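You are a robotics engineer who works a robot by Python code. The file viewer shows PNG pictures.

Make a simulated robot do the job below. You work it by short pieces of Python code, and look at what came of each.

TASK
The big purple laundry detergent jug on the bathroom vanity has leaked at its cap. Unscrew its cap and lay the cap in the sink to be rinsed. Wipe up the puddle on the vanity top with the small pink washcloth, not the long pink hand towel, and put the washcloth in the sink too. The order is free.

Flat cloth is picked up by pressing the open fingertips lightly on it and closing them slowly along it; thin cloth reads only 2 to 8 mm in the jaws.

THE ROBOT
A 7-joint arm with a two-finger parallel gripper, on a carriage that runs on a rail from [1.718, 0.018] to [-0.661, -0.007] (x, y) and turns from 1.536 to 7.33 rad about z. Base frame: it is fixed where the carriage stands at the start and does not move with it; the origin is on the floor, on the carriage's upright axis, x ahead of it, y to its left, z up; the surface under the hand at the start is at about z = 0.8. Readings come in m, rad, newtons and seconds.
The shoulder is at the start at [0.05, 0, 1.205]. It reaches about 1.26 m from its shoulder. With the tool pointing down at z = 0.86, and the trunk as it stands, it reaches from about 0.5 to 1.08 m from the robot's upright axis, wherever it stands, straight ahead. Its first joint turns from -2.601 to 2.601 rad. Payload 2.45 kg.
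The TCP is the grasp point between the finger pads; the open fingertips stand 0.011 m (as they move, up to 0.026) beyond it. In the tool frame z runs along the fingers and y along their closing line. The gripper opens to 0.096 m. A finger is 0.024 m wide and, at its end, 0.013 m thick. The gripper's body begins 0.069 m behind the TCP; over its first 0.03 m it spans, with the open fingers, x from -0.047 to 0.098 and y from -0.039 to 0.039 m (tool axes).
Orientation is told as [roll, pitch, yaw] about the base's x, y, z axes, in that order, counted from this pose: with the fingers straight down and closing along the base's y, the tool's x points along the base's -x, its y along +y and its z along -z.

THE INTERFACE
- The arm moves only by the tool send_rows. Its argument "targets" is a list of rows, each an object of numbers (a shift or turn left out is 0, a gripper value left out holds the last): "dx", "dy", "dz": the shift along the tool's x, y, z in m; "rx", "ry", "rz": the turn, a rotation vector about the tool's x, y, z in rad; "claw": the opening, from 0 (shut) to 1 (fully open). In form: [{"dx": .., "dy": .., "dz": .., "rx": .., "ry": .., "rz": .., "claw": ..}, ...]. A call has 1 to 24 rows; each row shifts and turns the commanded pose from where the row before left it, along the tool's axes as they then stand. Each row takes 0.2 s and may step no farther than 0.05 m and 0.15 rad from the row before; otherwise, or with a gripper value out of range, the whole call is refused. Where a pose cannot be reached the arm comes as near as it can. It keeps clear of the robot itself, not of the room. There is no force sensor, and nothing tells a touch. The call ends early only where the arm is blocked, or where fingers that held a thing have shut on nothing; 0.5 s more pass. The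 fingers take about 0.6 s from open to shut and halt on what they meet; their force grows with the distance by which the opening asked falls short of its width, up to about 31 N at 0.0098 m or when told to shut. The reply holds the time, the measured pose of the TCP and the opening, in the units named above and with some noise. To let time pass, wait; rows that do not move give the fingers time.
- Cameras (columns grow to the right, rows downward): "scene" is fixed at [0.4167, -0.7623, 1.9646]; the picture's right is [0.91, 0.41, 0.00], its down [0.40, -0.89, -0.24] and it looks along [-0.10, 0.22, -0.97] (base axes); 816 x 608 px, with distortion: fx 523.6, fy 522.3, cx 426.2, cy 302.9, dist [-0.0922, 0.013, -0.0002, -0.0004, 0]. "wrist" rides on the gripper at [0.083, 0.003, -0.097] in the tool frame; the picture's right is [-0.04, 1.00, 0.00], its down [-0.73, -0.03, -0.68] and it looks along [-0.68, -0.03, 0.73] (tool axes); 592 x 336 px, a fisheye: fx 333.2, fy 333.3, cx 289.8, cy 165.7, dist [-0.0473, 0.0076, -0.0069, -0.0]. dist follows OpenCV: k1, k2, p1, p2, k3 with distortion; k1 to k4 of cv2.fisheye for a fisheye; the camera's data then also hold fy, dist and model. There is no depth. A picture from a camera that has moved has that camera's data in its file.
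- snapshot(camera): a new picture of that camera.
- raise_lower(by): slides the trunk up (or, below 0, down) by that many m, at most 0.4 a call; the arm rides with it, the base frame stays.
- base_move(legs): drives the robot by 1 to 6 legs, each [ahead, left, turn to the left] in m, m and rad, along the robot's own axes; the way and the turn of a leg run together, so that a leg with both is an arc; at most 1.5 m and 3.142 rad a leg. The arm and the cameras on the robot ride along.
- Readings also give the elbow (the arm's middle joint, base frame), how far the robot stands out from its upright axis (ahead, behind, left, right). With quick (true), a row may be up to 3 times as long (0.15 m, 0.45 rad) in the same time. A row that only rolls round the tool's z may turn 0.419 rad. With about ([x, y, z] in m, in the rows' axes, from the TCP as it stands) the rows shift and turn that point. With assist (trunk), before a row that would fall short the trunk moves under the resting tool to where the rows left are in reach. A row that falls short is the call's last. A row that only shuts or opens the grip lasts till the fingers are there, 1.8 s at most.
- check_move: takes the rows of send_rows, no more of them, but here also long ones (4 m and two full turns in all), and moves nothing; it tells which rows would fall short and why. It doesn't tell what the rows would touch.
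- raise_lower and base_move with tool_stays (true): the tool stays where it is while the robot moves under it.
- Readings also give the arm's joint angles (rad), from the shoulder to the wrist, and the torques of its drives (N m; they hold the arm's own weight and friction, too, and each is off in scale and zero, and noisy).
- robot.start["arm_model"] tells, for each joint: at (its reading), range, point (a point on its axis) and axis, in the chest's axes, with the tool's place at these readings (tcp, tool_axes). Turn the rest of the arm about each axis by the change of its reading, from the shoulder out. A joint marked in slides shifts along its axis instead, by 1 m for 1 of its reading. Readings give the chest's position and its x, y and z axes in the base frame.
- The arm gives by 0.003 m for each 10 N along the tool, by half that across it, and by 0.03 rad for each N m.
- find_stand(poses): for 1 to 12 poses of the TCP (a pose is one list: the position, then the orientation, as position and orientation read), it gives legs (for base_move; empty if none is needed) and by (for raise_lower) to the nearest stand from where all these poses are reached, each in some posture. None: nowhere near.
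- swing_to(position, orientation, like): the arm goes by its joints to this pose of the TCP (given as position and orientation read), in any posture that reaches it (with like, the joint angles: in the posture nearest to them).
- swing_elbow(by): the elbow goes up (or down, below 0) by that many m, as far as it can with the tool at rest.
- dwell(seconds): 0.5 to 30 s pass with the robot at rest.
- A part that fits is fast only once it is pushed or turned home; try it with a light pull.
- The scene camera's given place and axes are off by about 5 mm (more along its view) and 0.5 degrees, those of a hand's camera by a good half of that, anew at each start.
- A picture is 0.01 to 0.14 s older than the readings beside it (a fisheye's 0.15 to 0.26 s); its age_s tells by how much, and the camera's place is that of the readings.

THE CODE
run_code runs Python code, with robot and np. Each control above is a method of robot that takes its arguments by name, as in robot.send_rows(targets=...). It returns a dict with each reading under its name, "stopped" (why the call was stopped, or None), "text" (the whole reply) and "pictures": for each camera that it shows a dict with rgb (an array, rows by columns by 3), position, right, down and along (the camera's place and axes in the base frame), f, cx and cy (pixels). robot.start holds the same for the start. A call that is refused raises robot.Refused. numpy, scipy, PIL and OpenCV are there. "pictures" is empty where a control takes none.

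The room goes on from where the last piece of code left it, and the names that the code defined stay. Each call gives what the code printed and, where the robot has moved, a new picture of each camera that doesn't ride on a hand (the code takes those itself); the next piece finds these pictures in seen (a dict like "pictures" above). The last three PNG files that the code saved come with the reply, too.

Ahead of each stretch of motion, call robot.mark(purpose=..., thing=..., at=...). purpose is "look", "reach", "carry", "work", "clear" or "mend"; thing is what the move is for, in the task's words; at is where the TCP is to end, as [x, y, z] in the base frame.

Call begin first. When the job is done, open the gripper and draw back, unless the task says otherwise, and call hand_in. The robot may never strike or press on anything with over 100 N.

Request:
begin()

```text
The code runs in /workdir/runs/start0.
t: 0.0
position: [-0.0706, -0.7267, 1.2908]
orientation: [-0.001, -0.001, -0.001]
gripper_width: 0.0958
joint angles: [1.735, 1.962, 0.159, 0.178, 0.0, -1.962, -1.735]
joint torques: [1.23, 27.09, 10.85, 12.81, -0.03, 0.0, 0.26]
elbow: [-0.0571, -0.635, 1.4698]
trunk travel left (down, up): [-0.71, 0.0]
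robot x, y, heading: [-0.0004, 0.0008, 0.0]
stands out: [1.93, 0.873, 0.244, 0.796]
chest position: [-0.0002, 0.0002, 1.206]
chest axes: [[1.0, 0.0, 0.0], [0.0, 1.0, 0.0], [0.0, 0.0, 1.0]]
at 0 s; pictures: scene
```

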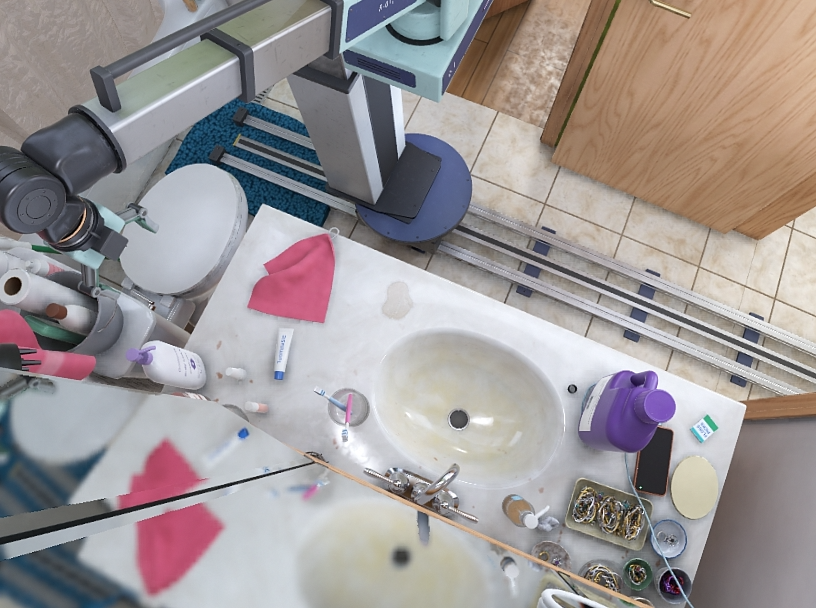

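```python
import json
from PIL import Image
s=robot.start
for k,v in s.items():
    if k!='pictures': print(k, v)
for k,v in s['pictures'].items():
    print(k,{a:b for a,b in v.items() if a!='rgb'})
sc=robot.snapshot(camera='scene'); wr=robot.snapshot(camera='wrist')
print(wr['text'])
S0=sc['pictures']['scene']; W0=wr['pictures']['wrist']
print({a:b for a,b in W0.items() if a!='rgb'})
Image.fromarray(S0['rgb']).resize((1632,1216),Image.LANCZOS).save('s0.png')
Image.fromarray(W0['rgb']).resize((1184,672),Image.LANCZOS).save('w0.png')
```

```text
stopped None
text t: 0.0
position: [-0.0706, -0.7267, 1.2908]
orientation: [-0.001, -0.001, -0.001]
gripper_width: 0.0958
joint angles: [1.735, 1.962, 0.159, 0.178, 0.0, -1.962, -1.735]
joint torques: [1.23, 27.09, 10.85, 12.81, -0.03, 0.0, 0.26]
elbow: [-0.0571, -0.635, 1.4698]
trunk travel left (down, up): [-0.71, 0.0]
robot x, y, heading: [-0.0004, 0.0008, 0.0]
stands out: [1.93, 0.873, 0.244, 0.796]
chest position: [-0.0002, 0.0002, 1.206]
chest axes: [[1.0, 0.0, 0.0], [0.0, 1.0, 0.0], [0.0, 0.0, 1.0]]
t 0.0
position [-0.0706, -0.7267, 1.2908]
orientation [-0.001, -0.001, -0.001]
gripper_width 0.0958
joint angles [1.735, 1.962, 0.159, 0.178, 0.0, -1.962, -1.735]
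joint torques [1.23, 27.09, 10.85, 12.81, -0.03, 0.0, 0.26]
elbow [-0.0571, -0.635, 1.4698]
trunk travel left (down, up) [-0.71, 0.0]
robot x, y, heading [-0.0004, 0.0008, 0.0]
stands out [1.93, 0.873, 0.244, 0.796]
chest position [-0.0002, 0.0002, 1.206]
chest axes [[1.0, 0.0, 0.0], [0.0, 1.0, 0.0], [0.0, 0.0, 1.0]]
arm_model {'at': [1.73556, 1.96123, 0.15813, 0.17767, 0.0, -1.9614, -1.73556], 'range': [[-2.56563, 2.56563], [0.66323, 2.40855], [0.0, 0.29671], [0.0, 0.29671], [-2.86234, 2.86234], [-2.00713, 2.00713], [-3.00197, 3.00197]], 'point': [[0.05, 0.0, -0.13], [0.05, 0.0, 0.0], [-0.0256, -0.4545, 0.1896], [-0.0556, -0.6349, 0.2649], [-0.0556, -0.6349, 0.2649], [-0.0708, -0.7261, 0.303], [-0.0708, -0.7261, 0.238]], 'axis': [[0.0, 0.0, -1.0], [-0.9865, 0.1641, 0.0], [-0.1517, -0.9122, 0.3806], [-0.1517, -0.9122, 0.3806], [-0.1517, -0.9122, 0.3806], [-0.9864, 0.1641, 0.0001], [0.0, 0.0, -1.0]], 'slides': [False, False, True, True, False, False, False], 'tcp': [-0.0708, -0.7261, 0.0864], 'tool_axes': [[-1.0, 0.0, 0.0], [0.0, 1.0, 0.0], [0.0, 0.0, -1.0]]}
scene {'position': array([ 0.4167, -0.7623,  1.9646]), 'right': array([0.9123, 0.4095, 0.    ]), 'down': array([ 0.3975, -0.8858, -0.2395]), 'along': array([-0.0981,  0.2185, -0.9709]), 'f': 523.6, 'cx': 426.2, 'cy': 302.9, 'fy': 522.3, 'dist': array([-0.0922,  0.013 , -0.0002, -0.0004,  0.    ]), 'model': 'radial', 'age_s': 0.098}
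wrist {'position': array([-0.1532, -0.7232,  1.3895]), 'right': array([ 4.030e-02,  9.992e-01, -8.000e-04]), 'down': array([ 0.7334, -0.029 ,  0.6791]), 'along': array([ 0.6786, -0.0279, -0.734 ]), 'f': 333.2, 'cx': 289.8, 'cy': 165.7, 'fy': 333.3, 'dist': array([-0.0473,  0.0076, -0.0069, -0.    ]), 'model': 'fisheye', 'age_s': 0.184}
taken
{'position': array([-0.1532, -0.7232,  1.3895]), 'right': array([ 4.030e-02,  9.992e-01, -8.000e-04]), 'down': array([ 0.7334, -0.029 ,  0.6791]), 'along': array([ 0.6786, -0.0279, -0.734 ]), 'f': 333.2, 'cx': 289.8, 'cy': 165.7, 'fy': 333.3, 'dist': array([-0.0473,  0.0076, -0.0069, -0.    ]), 'model': 'fisheye', 'age_s': 0.184}
at 0 s; pictures: s0.png, w0.png
```

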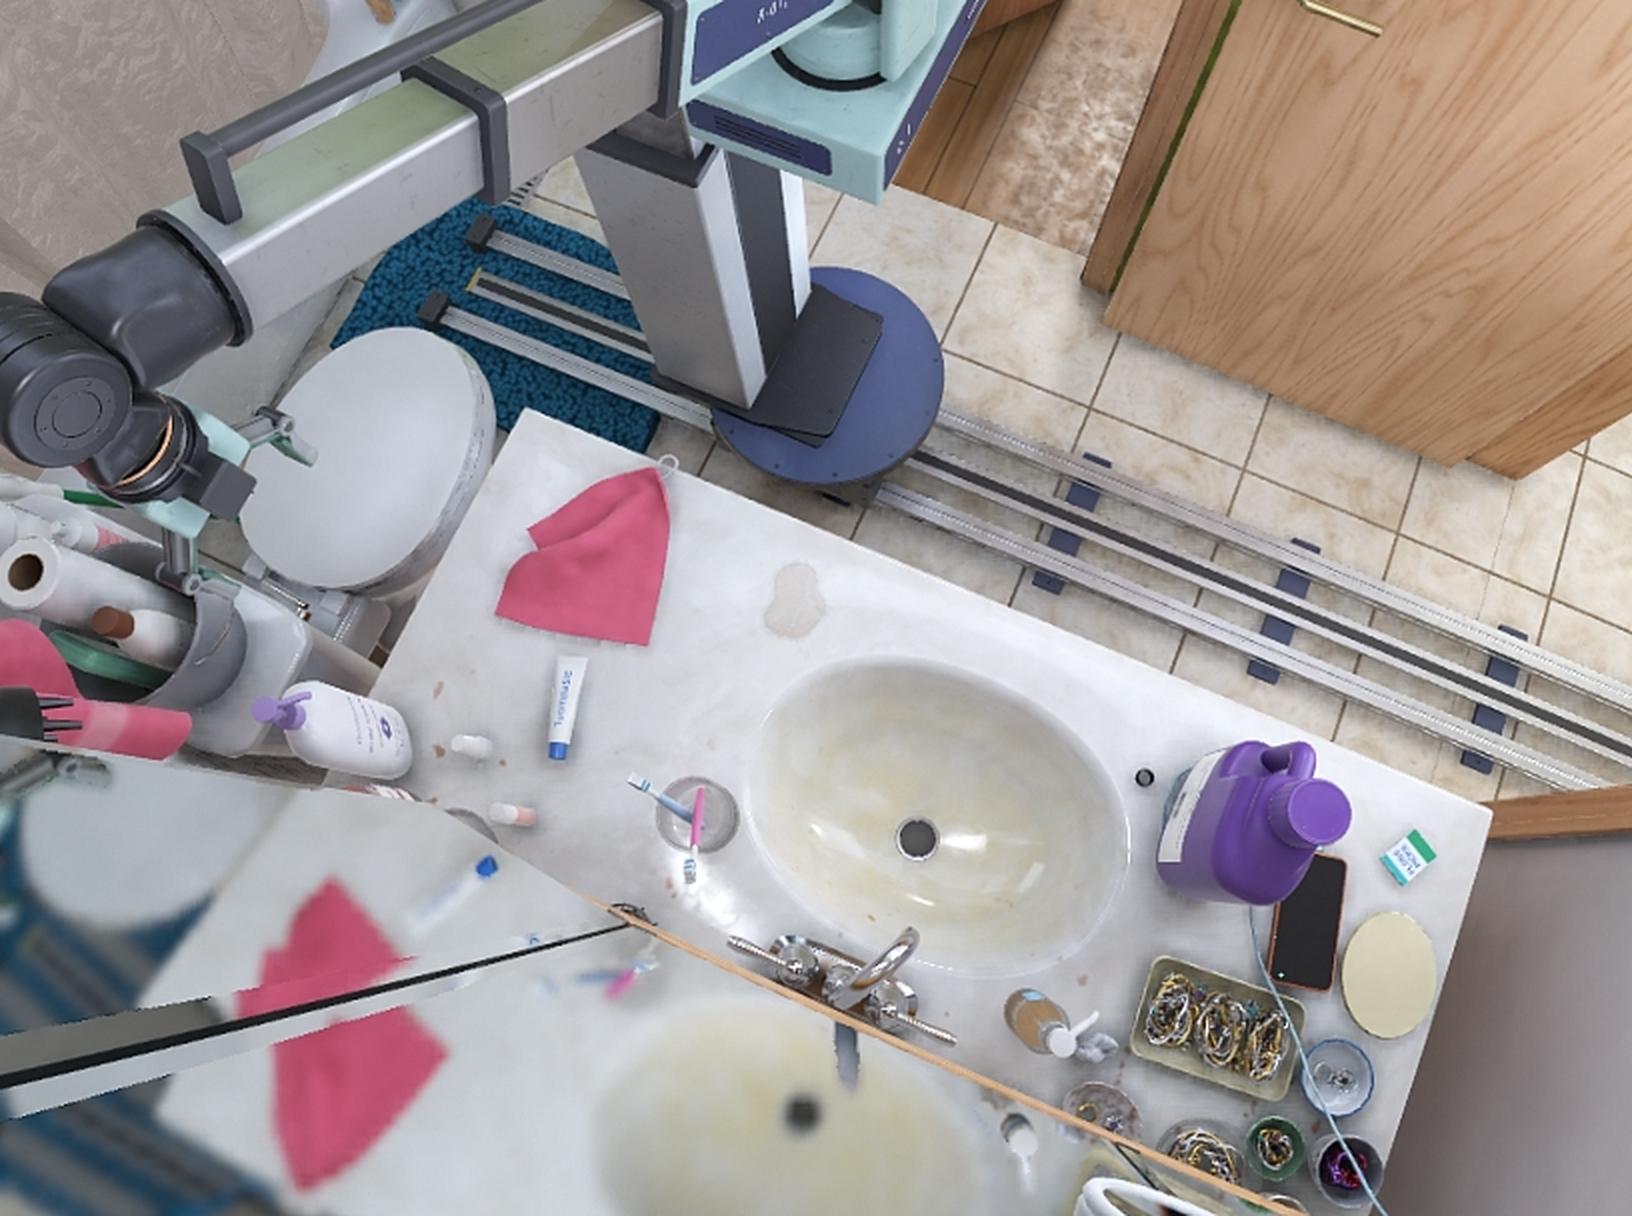

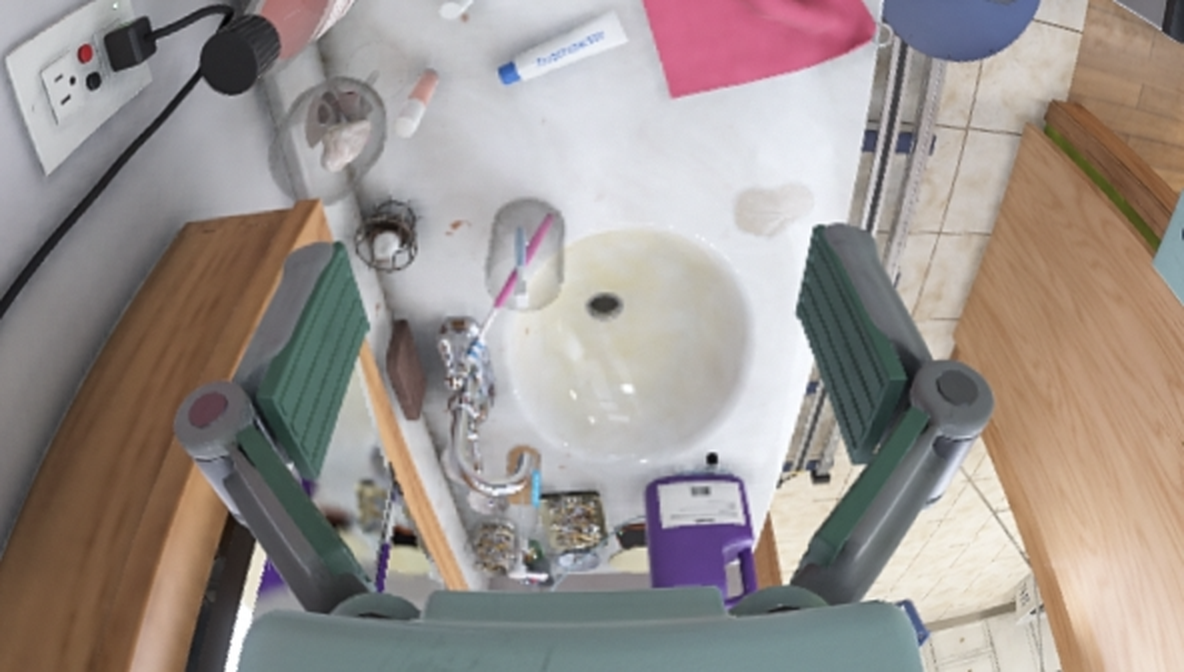

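```python
import cv2
from scipy.spatial.transform import Rotation as Rot
def K(P): return np.array([[P['f'],0,P['cx']],[0,P.get('fy',P['f']),P['cy']],[0,0,1.]])
def Rc(P): return np.array([P['right'],P['down'],P['along']]).T
def ray(P,u,v):
    p=np.array([[[u,v]]],float)
    if P['model']=='fisheye': n=cv2.fisheye.undistortPoints(p,K(P),np.array(P['dist'],float).reshape(4,1))
    else: n=cv2.undistortPoints(p,K(P),np.array(P['dist'],float))
    d=Rc(P)@np.array([n[0,0,0],n[0,0,1],1]); return d/np.linalg.norm(d)
def onz(P,u,v,z):
    d=ray(P,u,v); o=np.array(P['position']); return o+d*(z-o[2])/d[2]
def proj(P,X):
    X=np.atleast_2d(np.array(X,float)); c=(X-np.array(P['position']))@Rc(P)
    if P['model']=='fisheye': uv,_=cv2.fisheye.projectPoints(c.reshape(-1,1,3),np.zeros(3),np.zeros(3),K(P),np.array(P['dist'],float).reshape(4,1))
    else: uv,_=cv2.projectPoints(c.reshape(-1,1,3),np.zeros(3),np.zeros(3),K(P),np.array(P['dist'],float))
    return uv.reshape(-1,2)
def tri(*obs):
    A=np.zeros((3,3));b=np.zeros(3);L=[]
    for P,u,v in obs:
        d=ray(P,u,v);o=np.array(P['position']);M=np.eye(3)-np.outer(d,d);A+=M;b+=M@o;L.append((M,o))
    X=np.linalg.solve(A,b); return X,[round(float(np.linalg.norm(M@(X-o))),4) for M,o in L]
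from PIL import ImageDraw
def crop(P,box,name,k=6,grid=20,pts=None):
    im=Image.fromarray(P['rgb']).crop(box); im=im.resize((im.width*k,im.height*k),Image.BICUBIC)
    d=ImageDraw.Draw(im)
    if grid:
        for u in range((box[0]//grid+1)*grid,box[2],grid):
            x=(u-box[0]+.5)*k; d.line([x,0,x,8],fill='yellow'); d.text((x+2,8),str(u),fill='red')
        for v in range((box[1]//grid+1)*grid,box[3],grid):
            y=(v-box[1]+.5)*k; d.line([0,y,8,y],fill='yellow'); d.text((10,y-4),str(v),fill='red')
    if pts is not None:
        for u,v in pts:
            x=(u-box[0]+.5)*k;y=(v-box[1]+.5)*k; d.ellipse([x-1.5,y-1.5,x+1.5,y+1.5],fill='lime')
    im.save(name)
def avgsnap(cam,n=6):
    Ps=[robot.snapshot(camera=cam)['pictures'][cam] for i in range(n)]
    P=dict(Ps[-1]); P['rgb']=np.mean([p['rgb'].astype(float) for p in Ps],0).round().astype(np.uint8)
    for k in ('position','right','down','along'): P[k]=np.mean([p[k] for p in Ps],0)
    return P
np.set_printoptions(precision=4,suppress=True)
S0=avgsnap('scene');W0=avgsnap('wrist')
crop(S0,(550,340,750,520),'a.png',6)
crop(S0,(225,195,445,395),'b.png',5)
crop(W0,(230,190,420,310),'c.png',7)
```

```text
at 0 s; pictures: a.png, b.png, c.png
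```

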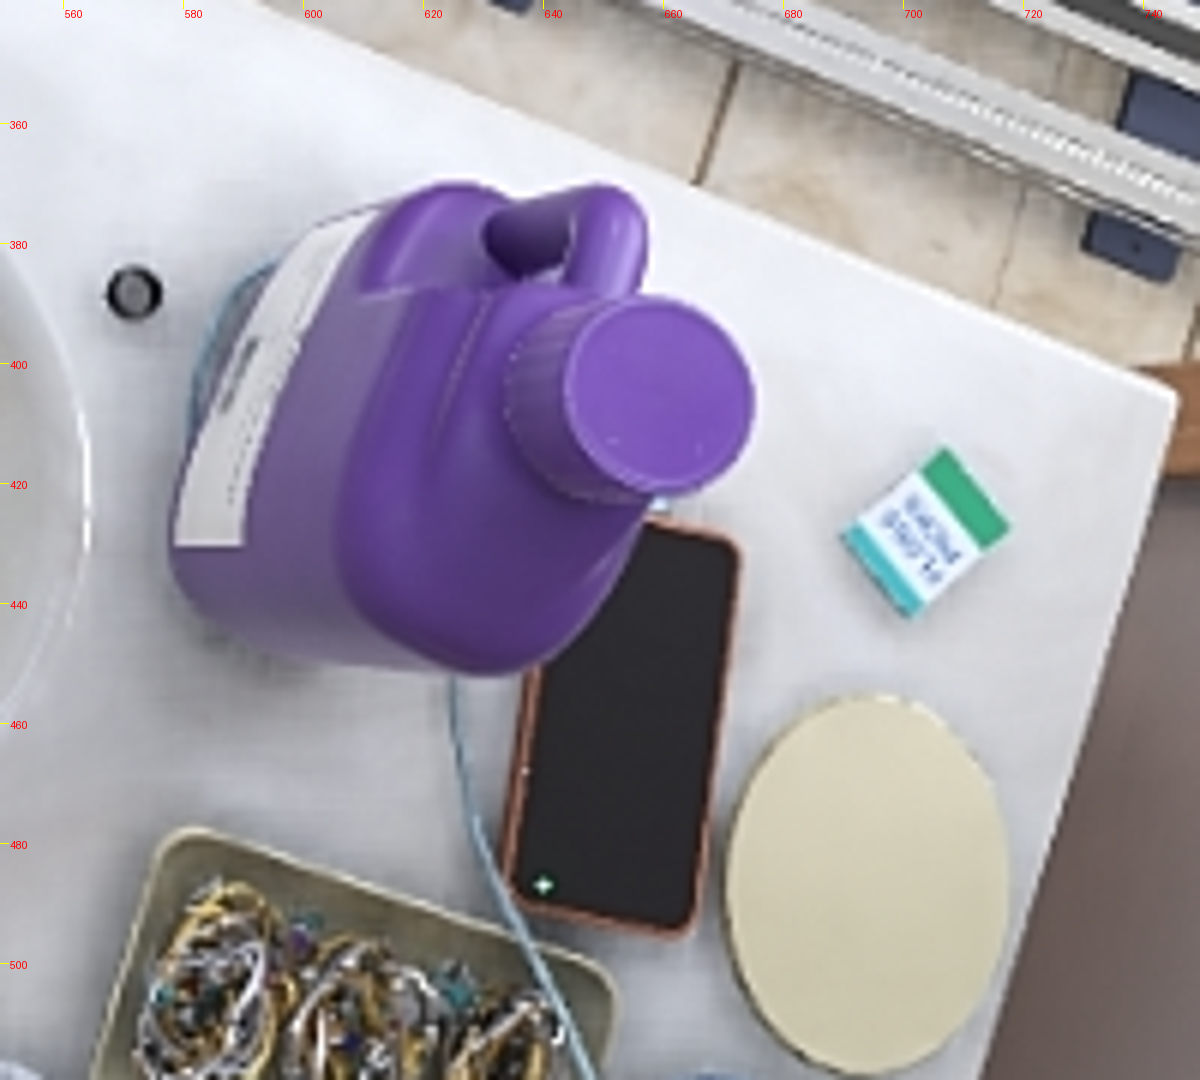

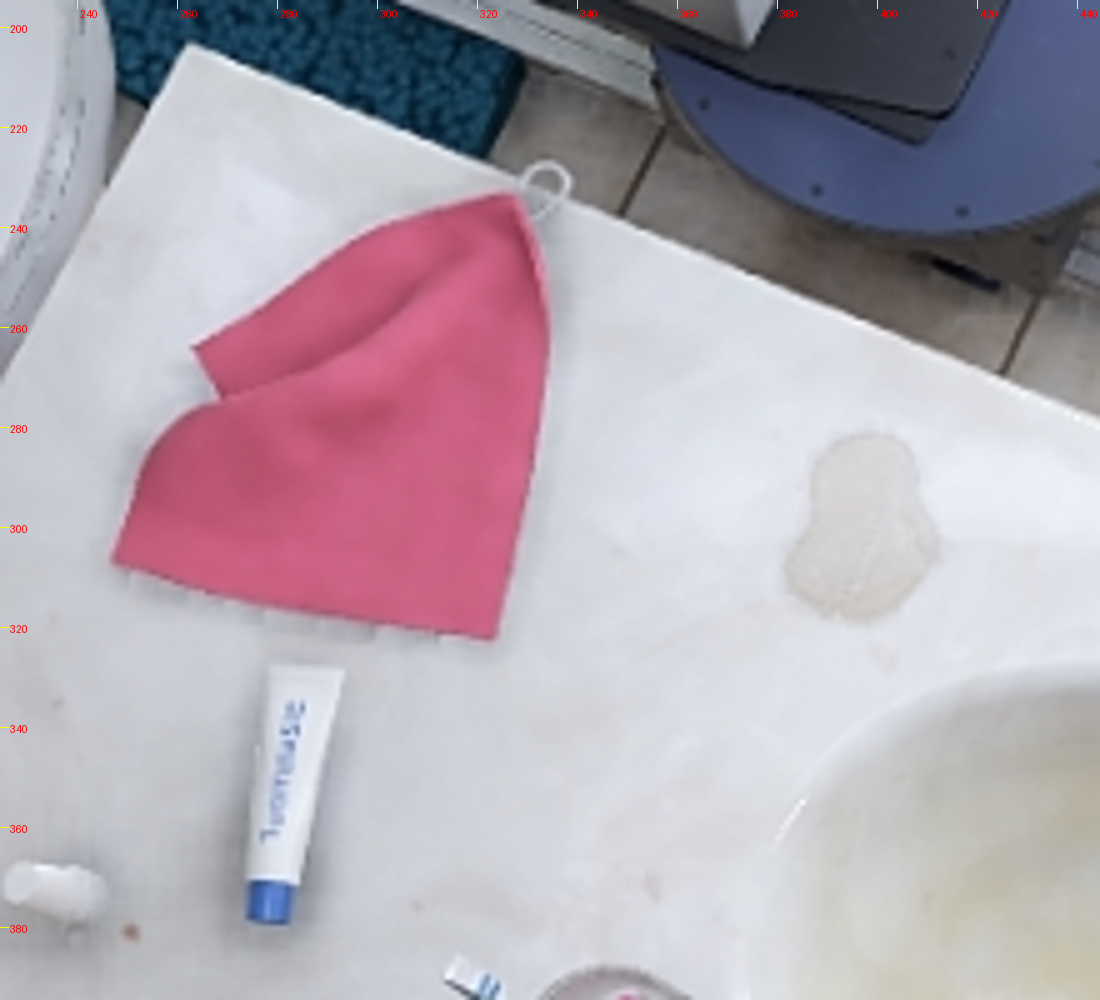

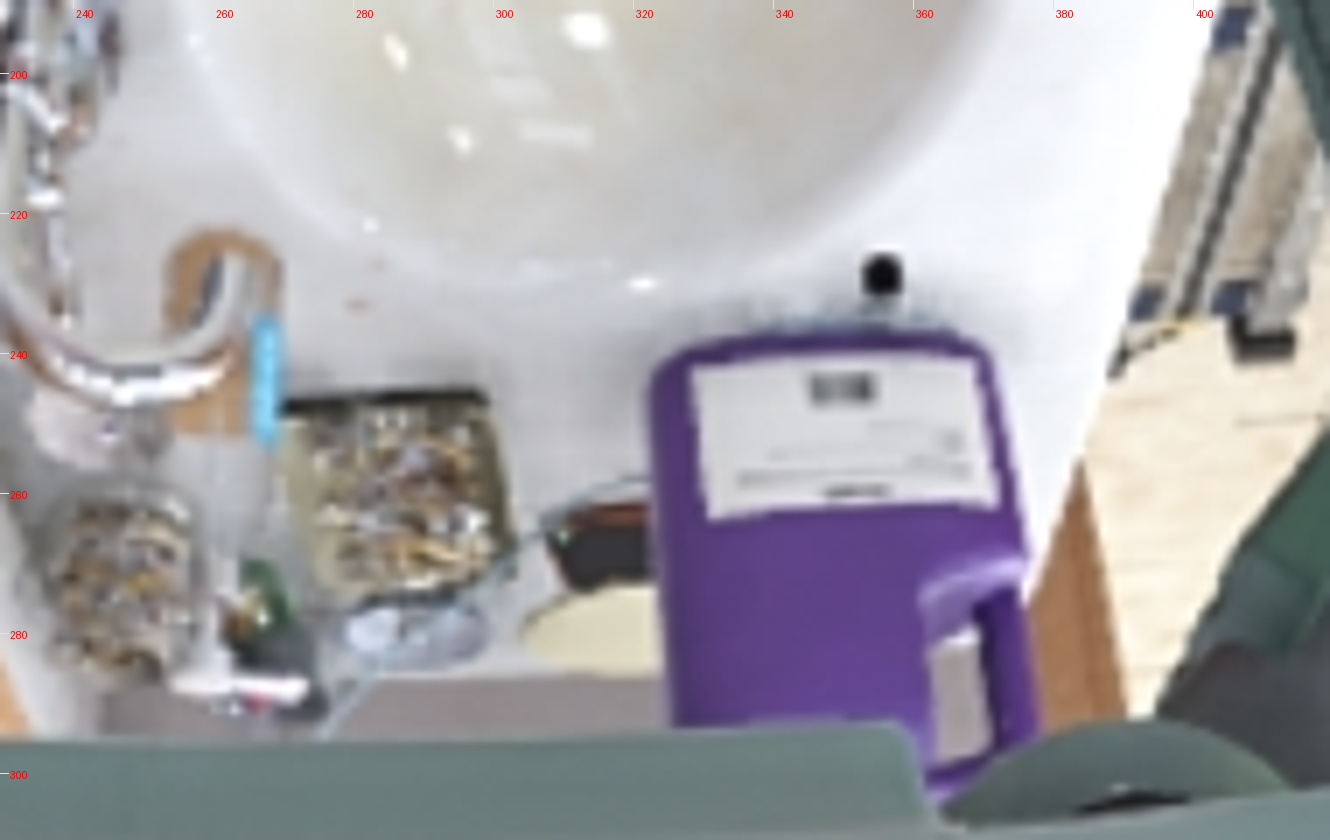

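```python
crop(W0,(230,0,460,140),'a.png',6)
crop(S0,(560,360,640,460),'b.png',11,grid=10)
crop(S0,(0,200,260,460),'c.png',5)
```

```text
at 0 s; pictures: a.png, b.png, c.png
```

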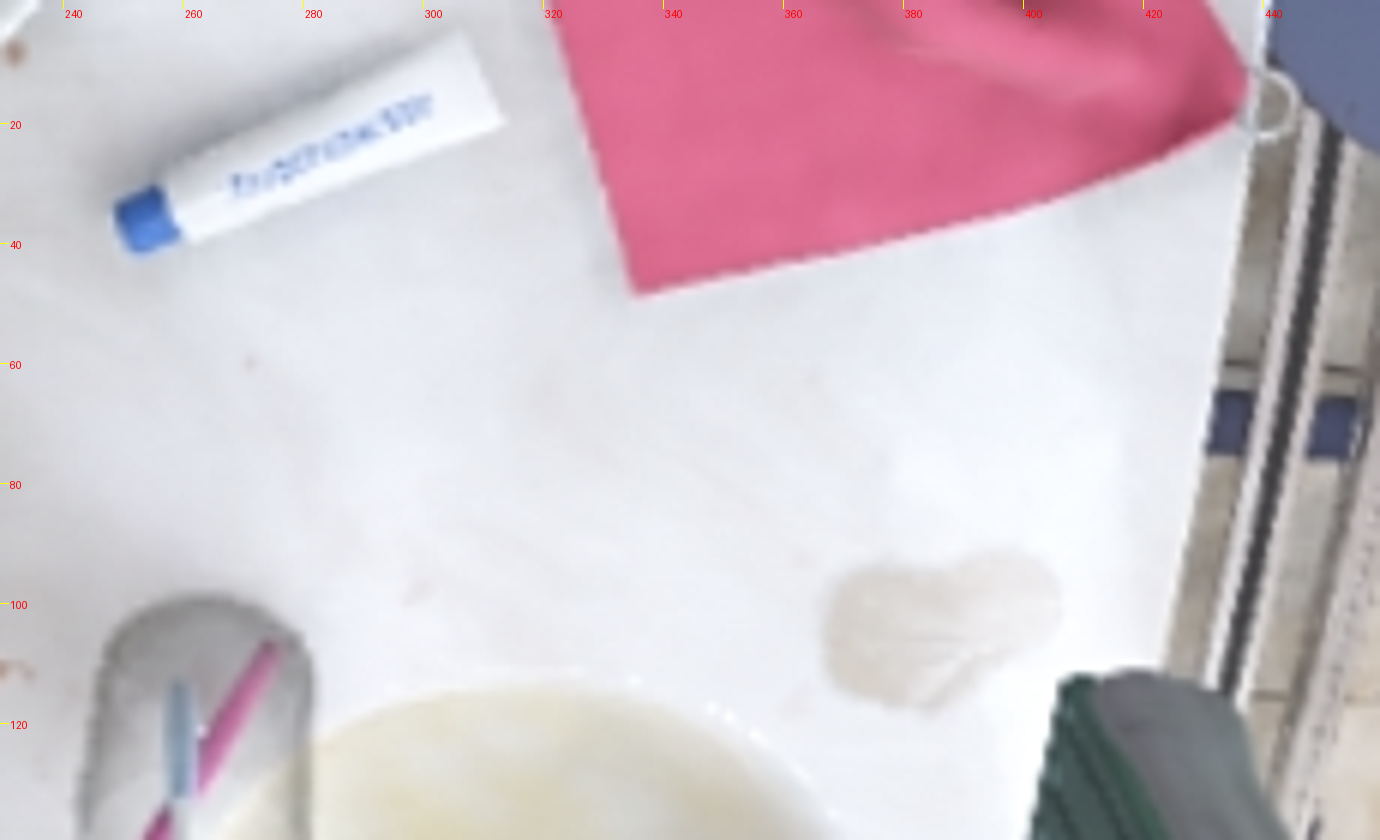

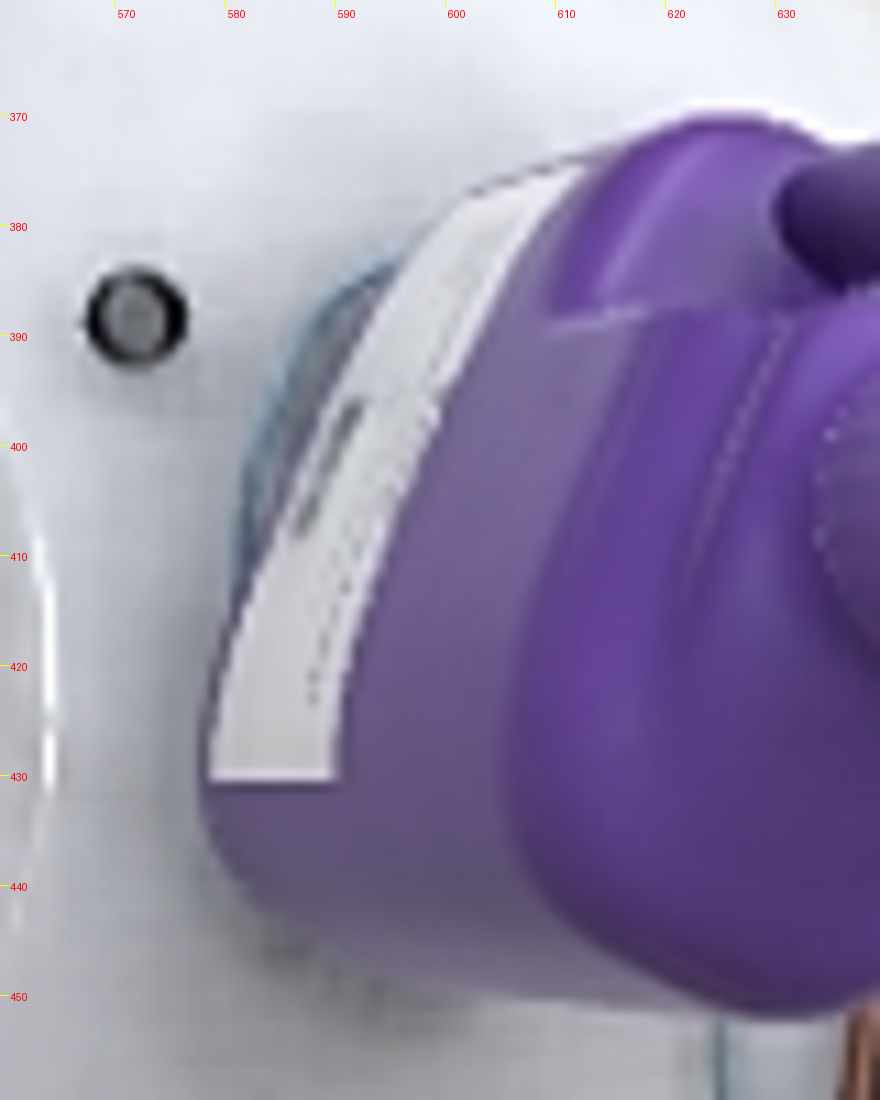

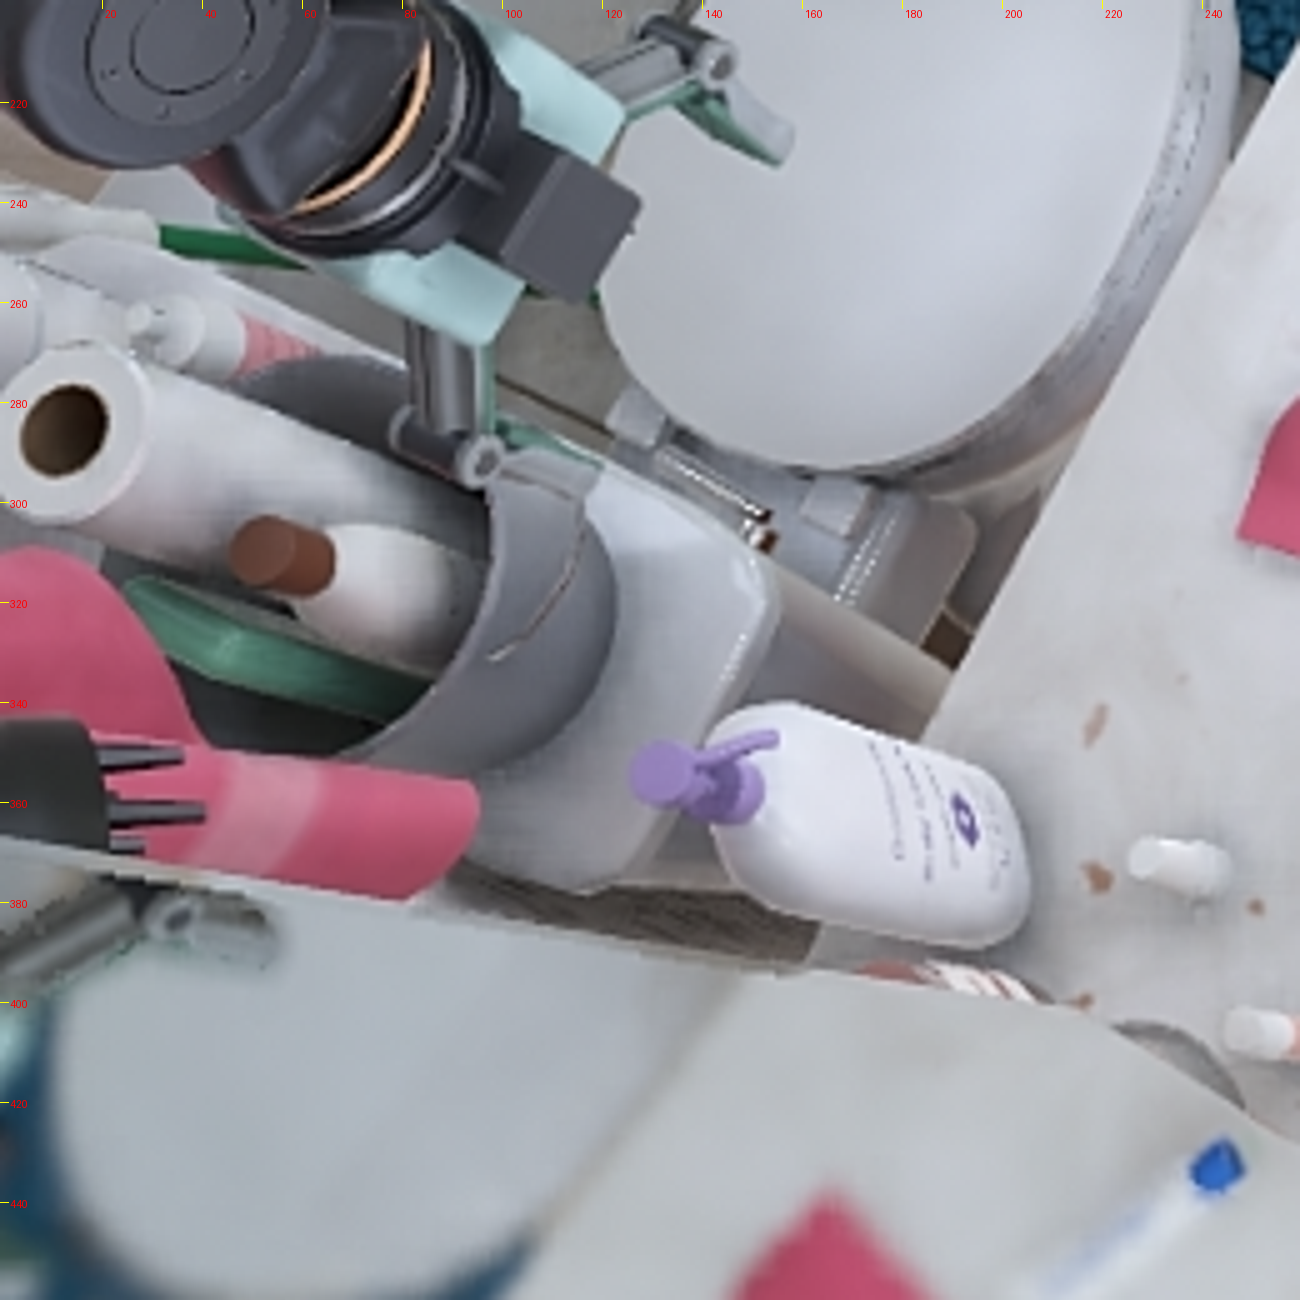

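```python
pairs={'cloth corner':((323.7,322),(335.3,48.6)),
'loop':((333.5,232),(440,16.5)),
'tube c1':((293.3,328.3),(314,19.5)),
'tube c2':((278.6,327.7),(306.5,5)),
'tube cap':((278.3,374.6),(253.5,36)),
'spot':((250.6,380.8),(232,8)),
'spot2':((355.2,371.5),(298.6,98)),
'spot3':((308,375.5),(271.3,59.7)),
'black':((571.8,388.3),(355.6,228.7)),
'drain':((458.3,419),(302,152.3)),
'label c':((578.5,430.3),(328.5,241.7)),
'label c2':((590.2,430.3),(330.7,263.8)),
'tip':((327,233.3),(437.5,14)),
}
for k,(a,b) in pairs.items(): print(k,*tri((S0,*a),(W0,*b)))
for k,p in {'corner FL':(262,203),'corner FR':(746,405),'c1':(323.7,322),'c2':(246.8,306.8),'c3':(262.6,264),'c4':(327,233),'pud top':(398,281),'pud bot':(396,318.5),'pud l':(381.5,308),'pud r':(412.5,304),'sinkL':(374,390),'sinkR':(564,435),'sinkF':(470,335),'sinkB':(440,478)}.items(): print(k,onz(S0,*p,0.8))
for z in (1.05,1.08,1.1,1.12): print(z,onz(S0,659.3,405.3,z),np.linalg.norm(onz(S0,659.3,388.7,z)-onz(S0,659.3,422,z)))
```

```text
cloth corner [ 0.1001 -0.64    0.7829] [0.005, 0.005]
loop [ 0.0194 -0.4274  0.7762] [0.0026, 0.0026]
tube c1 [ 0.0402 -0.6814  0.7771] [0.0044, 0.0044]
tube c2 [ 0.0092 -0.6949  0.7809] [0.0046, 0.0046]
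tube cap [ 0.0631 -0.7934  0.797 ] [0.0069, 0.0069]
spot [ 0.0069 -0.8317  0.7823] [0.0058, 0.0058]
spot2 [ 0.2157 -0.7138  0.7798] [0.006, 0.006]
spot3 [ 0.1219 -0.7659  0.7818] [0.0055, 0.0055]
black [ 0.6778 -0.5487  0.7869] [0.0046, 0.0046]
drain [ 0.4766 -0.7086  0.6529] [0.005, 0.005]
label c [ 0.7206 -0.6318  0.802 ] [0.0052, 0.0052]
label c2 [ 0.7216 -0.6311  0.8833] [0.0046, 0.0046]
tip [ 0.0109 -0.4403  0.7896] [0.0024, 0.0024]
corner FL [-0.1686 -0.4348  0.8   ]
corner FR [ 1.0596 -0.4213  0.8   ]
c1 [ 0.1044 -0.6368  0.8   ]
c2 [-0.0753 -0.6785  0.8   ]
c3 [-0.0913 -0.5717  0.8   ]
c4 [ 0.0132 -0.4402  0.8   ]
pud top [ 0.218  -0.4792  0.8   ]
pud bot [ 0.2514 -0.5618  0.8   ]
pud l [ 0.2107 -0.5531  0.8   ]
pud r [ 0.2715 -0.5154  0.8   ]
sinkL [ 0.2752 -0.7285  0.8   ]
sinkR [ 0.6953 -0.6486  0.8   ]
sinkF [ 0.42  -0.528  0.8  ]
sinkB [ 0.4842 -0.8406  0.8   ]
1.05 [ 0.7732 -0.5582  1.05  ] 0.05813965575413284
1.08 [ 0.7616 -0.5649  1.08  ] 0.05623260384879296
1.1 [ 0.7538 -0.5694  1.1   ] 0.05496123591189952
1.12 [ 0.746  -0.5739  1.12  ] 0.053689867975006085
at 0 s; pictures: none, as the robot has not moved
```

```python
print('cab',tri((S0,215,402),(W0,160,100)))
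print('pump',onz(S0,132,355,1.0),onz(S0,195,372,0.79))
R0=np.diag([-1.,1,-1])
def Rof(rpy): return Rot.from_euler('xyz',rpy).as_matrix()@R0
def Ryaw(deg): return Rof([0,0,np.radians(deg)])
cmd={'p':np.array([-0.0708,-0.7263,1.2918]),'R':Ryaw(0)}
LOG=[]
def rows_for(poses,claws=None):
    p,R=cmd['p'].copy(),cmd['R'].copy(); rows=[]
    for i,(q,Q) in enumerate(poses):
        d=R.T@(np.array(q)-p); r=Rot.from_matrix(R.T@Q).as_rotvec()
        row={k:float(v) for k,v in zip(('dx','dy','dz','rx','ry','rz'),list(d)+list(r)) if abs(v)>1e-7}
        if not row: row={'dx':0.0}
        if claws is not None and claws[i] is not None: row['claw']=float(claws[i])
        rows.append(row); p,R=np.array(q,float),Q
    return rows
def brief(r):
    print('t',r['t'],'pos',r['position'],'ori',r['orientation'],'w',r['gripper_width'],'stopped',r['stopped'])
    print('  err',np.array(r['position'])-cmd['p'],'q',r['joint angles'],'tau',r['joint torques'])
def send(poses,claws=None,show=True):
    rows=rows_for(poses,claws); r=robot.send_rows(targets=rows)
    cmd['p'],cmd['R']=np.array(poses[-1][0],float),poses[-1][1]; LOG.append((cmd['p'].copy(),{k:v for k,v in r.items() if k!='pictures'}))
    if show: brief(r)
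    if r['stopped']: print(r['text'])
    return r
def path(pts,R1=None,v=0.04,w=0.12,rs=(0,1),nmin=2):
    # Bezier through control points, eased at both ends
    C=[cmd['p']]+[np.array(x,float) for x in pts]; Ra=cmd['R']; R1=Ra if R1 is None else R1
    def bez(t):
        c=list(C)
        while len(c)>1: c=[(1-t)*a+t*b for a,b in zip(c,c[1:])]
        return c[0]
    ts=np.linspace(0,1,200); B=np.array([bez(t) for t in ts]); L=np.r_[0,np.cumsum(np.linalg.norm(np.diff(B,axis=0),axis=1))]
    rv=Rot.from_matrix(R1@Ra.T).as_rotvec()
    def ease(u,a=0.25):
        m=1/(1-a)
        return m*u*u/(2*a) if u<a else (1-m*(1-u)**2/(2*a) if u>1-a else m*(u-a/2))
    for n in range(nmin,80):
        ss=[ease(i/n) for i in range(n+1)]
        P=[bez(np.interp(s*L[-1],L,ts)) if L[-1]>1e-9 else C[0] for s in ss]
        f=[np.clip((s-rs[0])/(rs[1]-rs[0]),0,1) for s in ss]
        if np.max(np.linalg.norm(np.diff(P,axis=0),axis=1))<=v and np.max(np.diff(f))*np.linalg.norm(rv)<=w: break
    return [(P[i],Rot.from_rotvec(rv*f[i]).as_matrix()@Ra) for i in range(1,n+1)]
for p in [(268,274),(290,267),(305,256),(322,243)]: print(onz(S0,*p,0.81))
ps=path([(-0.06,-0.60,1.22),(-0.02,-0.555,1.02)],Ryaw(35),rs=(0.2,1))
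print(len(ps)); print(robot.check_move(targets=rows_for(ps))['text'])
```

```text
cab (array([ 0.0507, -0.8849,  1.0404]), [0.0137, 0.0137])
pump [-0.1506 -0.8687  1.    ] [-0.1162 -0.8623  0.79  ]
[-0.0635 -0.5897  0.81  ]
[-0.0242 -0.5535  0.81  ]
[-0.0045 -0.5152  0.81  ]
[ 0.0173 -0.4701  0.81  ]
12
every row is in reach
at 0 s; pictures: scene
```

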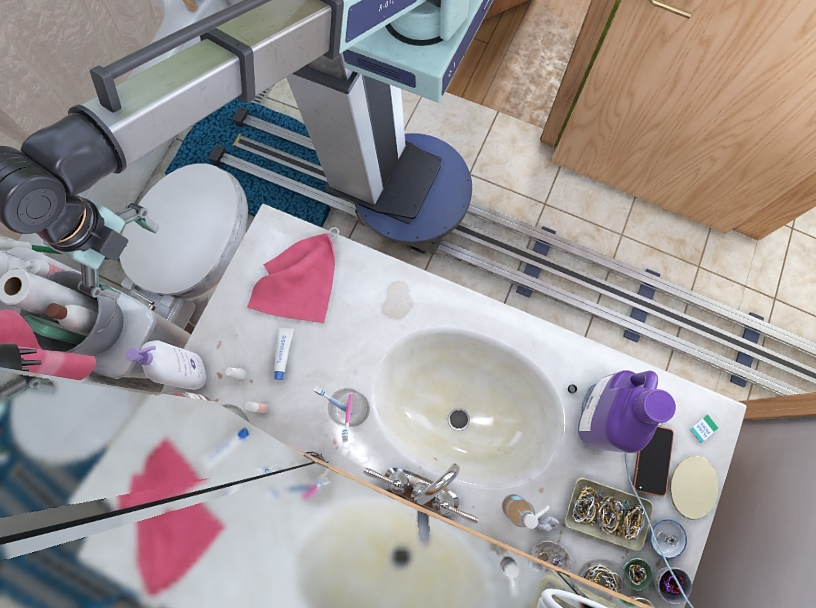

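```python
robot.mark(purpose='reach',thing='small pink washcloth',at=[-0.015,-0.555,0.81])
r=send(path([(-0.06,-0.65,1.2),(-0.045,-0.61,0.99)],Ryaw(50),rs=(0.1,1)))
W1=avgsnap('wrist');S1=avgsnap('scene')
crop(W1,(0,0,592,336),'a.png',3)
```

```text
t 2.9 pos [-0.0455, -0.6097, 0.9884] ori [0.004, -0.004, 0.872] w 0.0958 stopped None
  err [-0.0005  0.0003 -0.0016] q [1.726, 1.573, 0.07, 0.087, 0.0, -1.576, -2.599] tau [0.95, 22.39, -0.5, -0.17, -0.13, 0.08, 0.26]
at 3 s; pictures: scene, a.png
```

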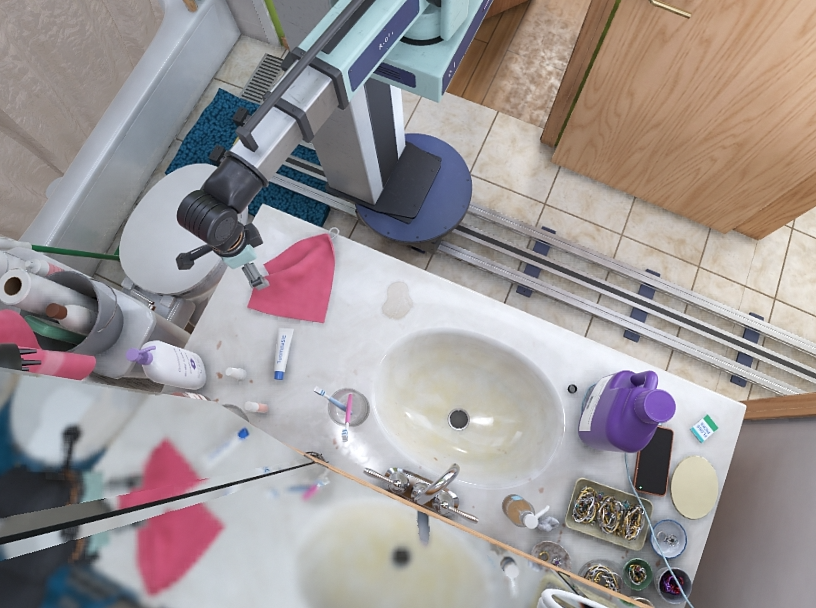

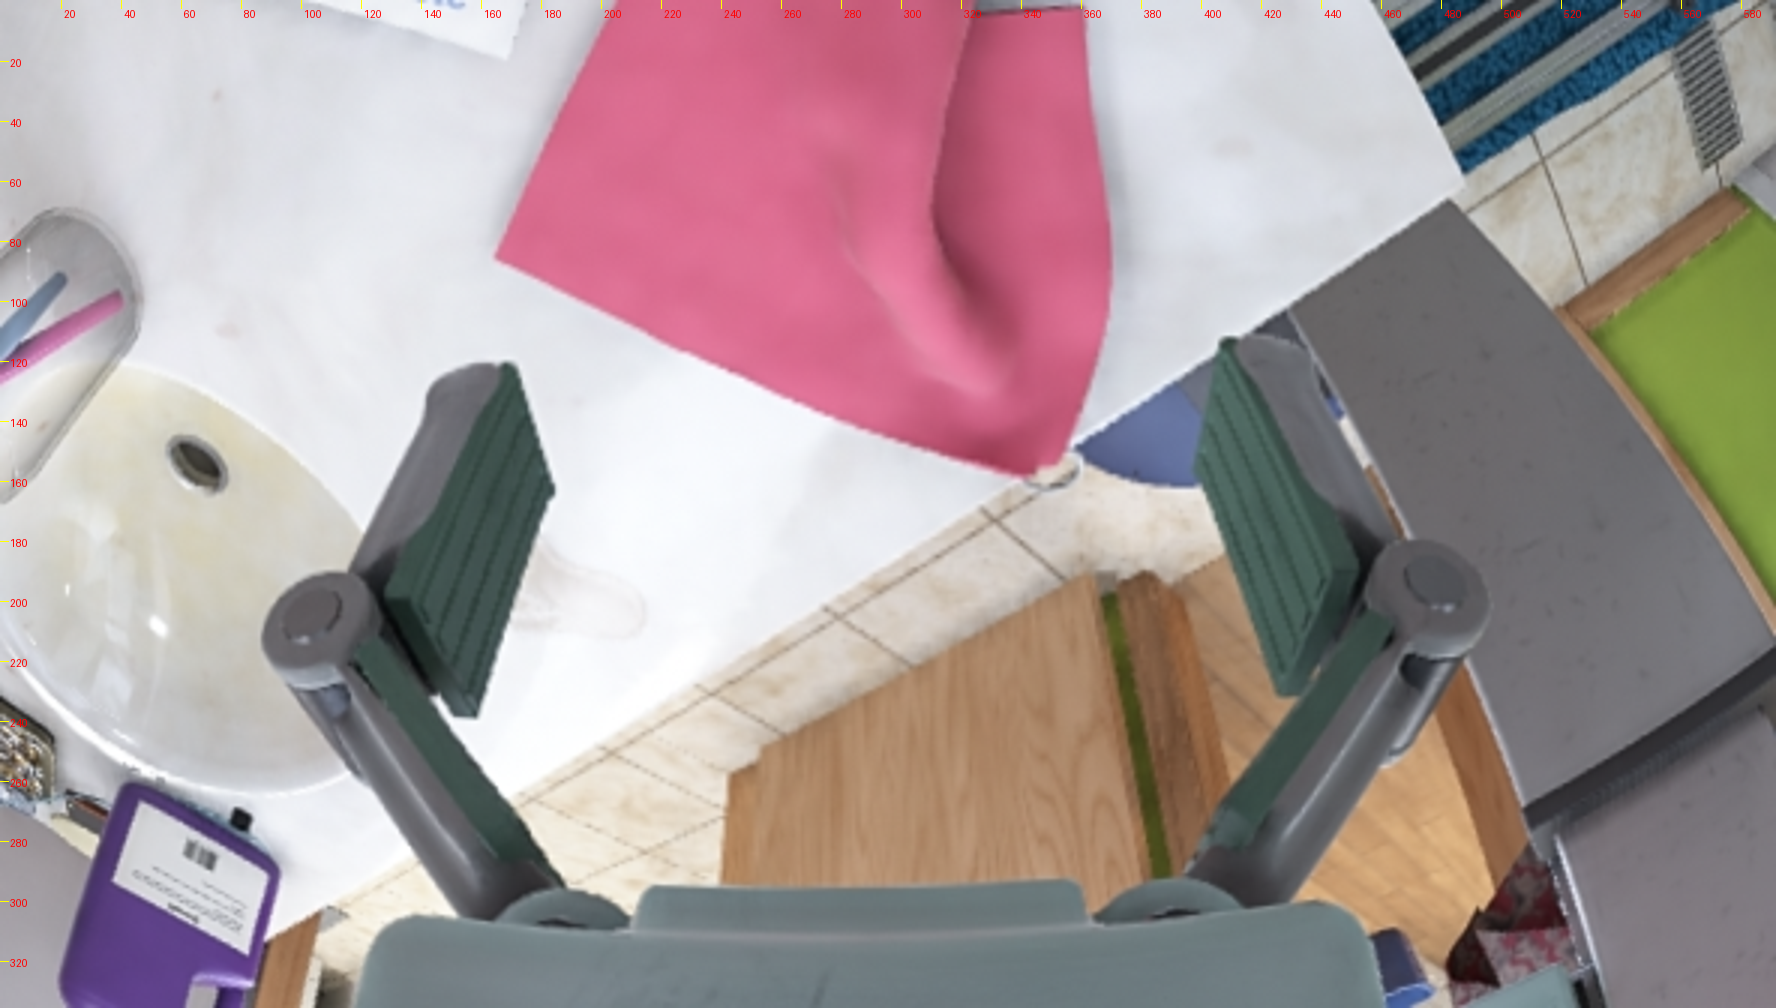

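```python
from scipy.optimize import least_squares
VIEW={'S0':S0,'W0':W0,'W1':W1}
OBS={k:{'S0':a,'W0':b} for k,(a,b) in pairs.items() if k not in('tip',)}
for k,p in {'cloth corner':(164.5,85.5),'tube c1':(168.5,19.2),'spot3':(71.8,31.2),'spot2':(75.8,109.2),'drain':(65.2,153.8),'black':(79.5,272.5),'label c':(46.2,266.2),'label c2':(36.5,293.8),'loop':(350.2,155.5)}.items(): OBS[k]['W1']=p
OBS['c3']={'S0':(262.6,264),'W1':(361.2,2.2)}
OBS['FL']={'S0':(262,203),'W1':(488.2,61.8)}
def adj(P,x):
    Q=dict(P); R=Rc(P); U,_,Vt=np.linalg.svd(R); R=U@Vt
    Q['position']=np.array(P['position'])+R@x[:3]; R=R@Rot.from_rotvec(x[3:6]).as_matrix()
    Q['right'],Q['down'],Q['along']=R.T; return Q
CAL=np.zeros(12)
def fix(P): return adj(P,CAL[6:] if P['model']=='fisheye' else CAL[:6])
def BA(flat=('spot','spot2','spot3','FL')):
    global CAL,PTS
    names=list(OBS); X0=[tri(*[(VIEW[v],*p) for v,p in OBS[n].items()])[0] for n in names]
    wv=[v for v in VIEW if v[0]=='W']
    def res(x):
        e=x[13:13+6*len(wv)].reshape(-1,6)
        V={v:adj(P,x[6:12]+e[wv.index(v)] if v[0]=='W' else x[:6]) for v,P in VIEW.items()}
        X=x[13+6*len(wv):].reshape(-1,3); out=[x[:6]/[.004,.004,.008,.007,.007,.007],x[6:12]/[.0025,.0025,.004,.004,.004,.004],(e/[.0004,.0004,.0004,.001,.001,.001]).ravel()]
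        for n,Xi in zip(names,X):
            for v,p in OBS[n].items(): out.append((proj(V[v],Xi)[0]-p)/0.6)
            if n in flat: out.append([(Xi[2]-x[12])/0.0007])
        return np.concatenate(out)
    s=least_squares(res,np.r_[np.zeros(12),0.79,np.zeros(6*len(wv)),np.ravel(X0)],loss='soft_l1',f_scale=1.5,x_scale=0.003)
    CAL=s.x[:12]; C=np.linalg.inv(s.jac.T@s.jac); PTS=dict(zip(names,s.x[13+6*len(wv):].reshape(-1,3)))
    print('cal',CAL,'ztable',s.x[12],'+-',np.sqrt(C[12,12]),'cost',s.cost)
    for n in names: print(n,PTS[n],{v:np.round(proj(fix(VIEW[v]),PTS[n])[0]-p,1).tolist() for v,p in OBS[n].items()})
BA()
crop(W1,(140,0,400,180),'a.png',5)
crop(W1,(0,230,130,336),'b.png',8)
```

```text
cal [-0.0023  0.0006 -0.0011  0.001  -0.0088  0.0011  0.0014 -0.0009 -0.002
 -0.0018  0.004   0.0018] ztable 0.796661271454086 +- 0.004475177956991607 cost 6.410132512964972
cloth corner [ 0.0922 -0.6423  0.8019] {'S0': [-0.1, 0.2], 'W0': [0.3, 0.2], 'W1': [-0.0, -0.1]}
loop [ 0.0126 -0.4354  0.799 ] {'S0': [-0.0, -0.1], 'W0': [0.2, -0.1], 'W1': [-0.2, -0.1]}
tube c1 [ 0.0336 -0.6833  0.7984] {'S0': [-0.1, -0.1], 'W0': [-0.2, 0.4], 'W1': [0.1, -0.1]}
tube c2 [ 0.0031 -0.6962  0.8014] {'S0': [0.1, -0.1], 'W0': [0.0, 0.1]}
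tube cap [ 0.0563 -0.793   0.8129] {'S0': [-0.3, 0.5], 'W0': [0.7, 0.1]}
spot [ 0.0011 -0.8306  0.7968] {'S0': [0.4, 0.1], 'W0': [0.0, -0.2]}
spot2 [ 0.2054 -0.7141  0.7962] {'S0': [-0.6, -0.0], 'W0': [0.7, -0.0], 'W1': [-0.5, 0.2]}
spot3 [ 0.1147 -0.7658  0.7969] {'S0': [0.3, 0.2], 'W0': [0.1, 0.1], 'W1': [0.1, -0.2]}
black [ 0.6624 -0.5516  0.8004] {'S0': [-0.0, 0.0], 'W0': [-0.1, 0.1], 'W1': [0.2, 0.0]}
drain [ 0.4633 -0.7091  0.67  ] {'S0': [0.1, -0.2], 'W0': [-0.2, 0.1], 'W1': [0.0, -0.0]}
label c [ 0.7047 -0.633   0.8161] {'S0': [-0.0, -0.0], 'W0': [0.2, 0.4], 'W1': [0.0, -0.3]}
label c2 [ 0.7071 -0.6325  0.8941] {'S0': [-0.0, 0.0], 'W0': [-0.0, 0.1], 'W1': [0.1, -0.0]}
c3 [-0.1036 -0.5764  0.8047] {'S0': [0.0, -0.3], 'W1': [-0.2, -0.2]}
FL [-0.1845 -0.4378  0.7967] {'S0': [0.2, -0.0], 'W1': [0.0, -0.2]}
at 3 s; pictures: a.png, b.png
```

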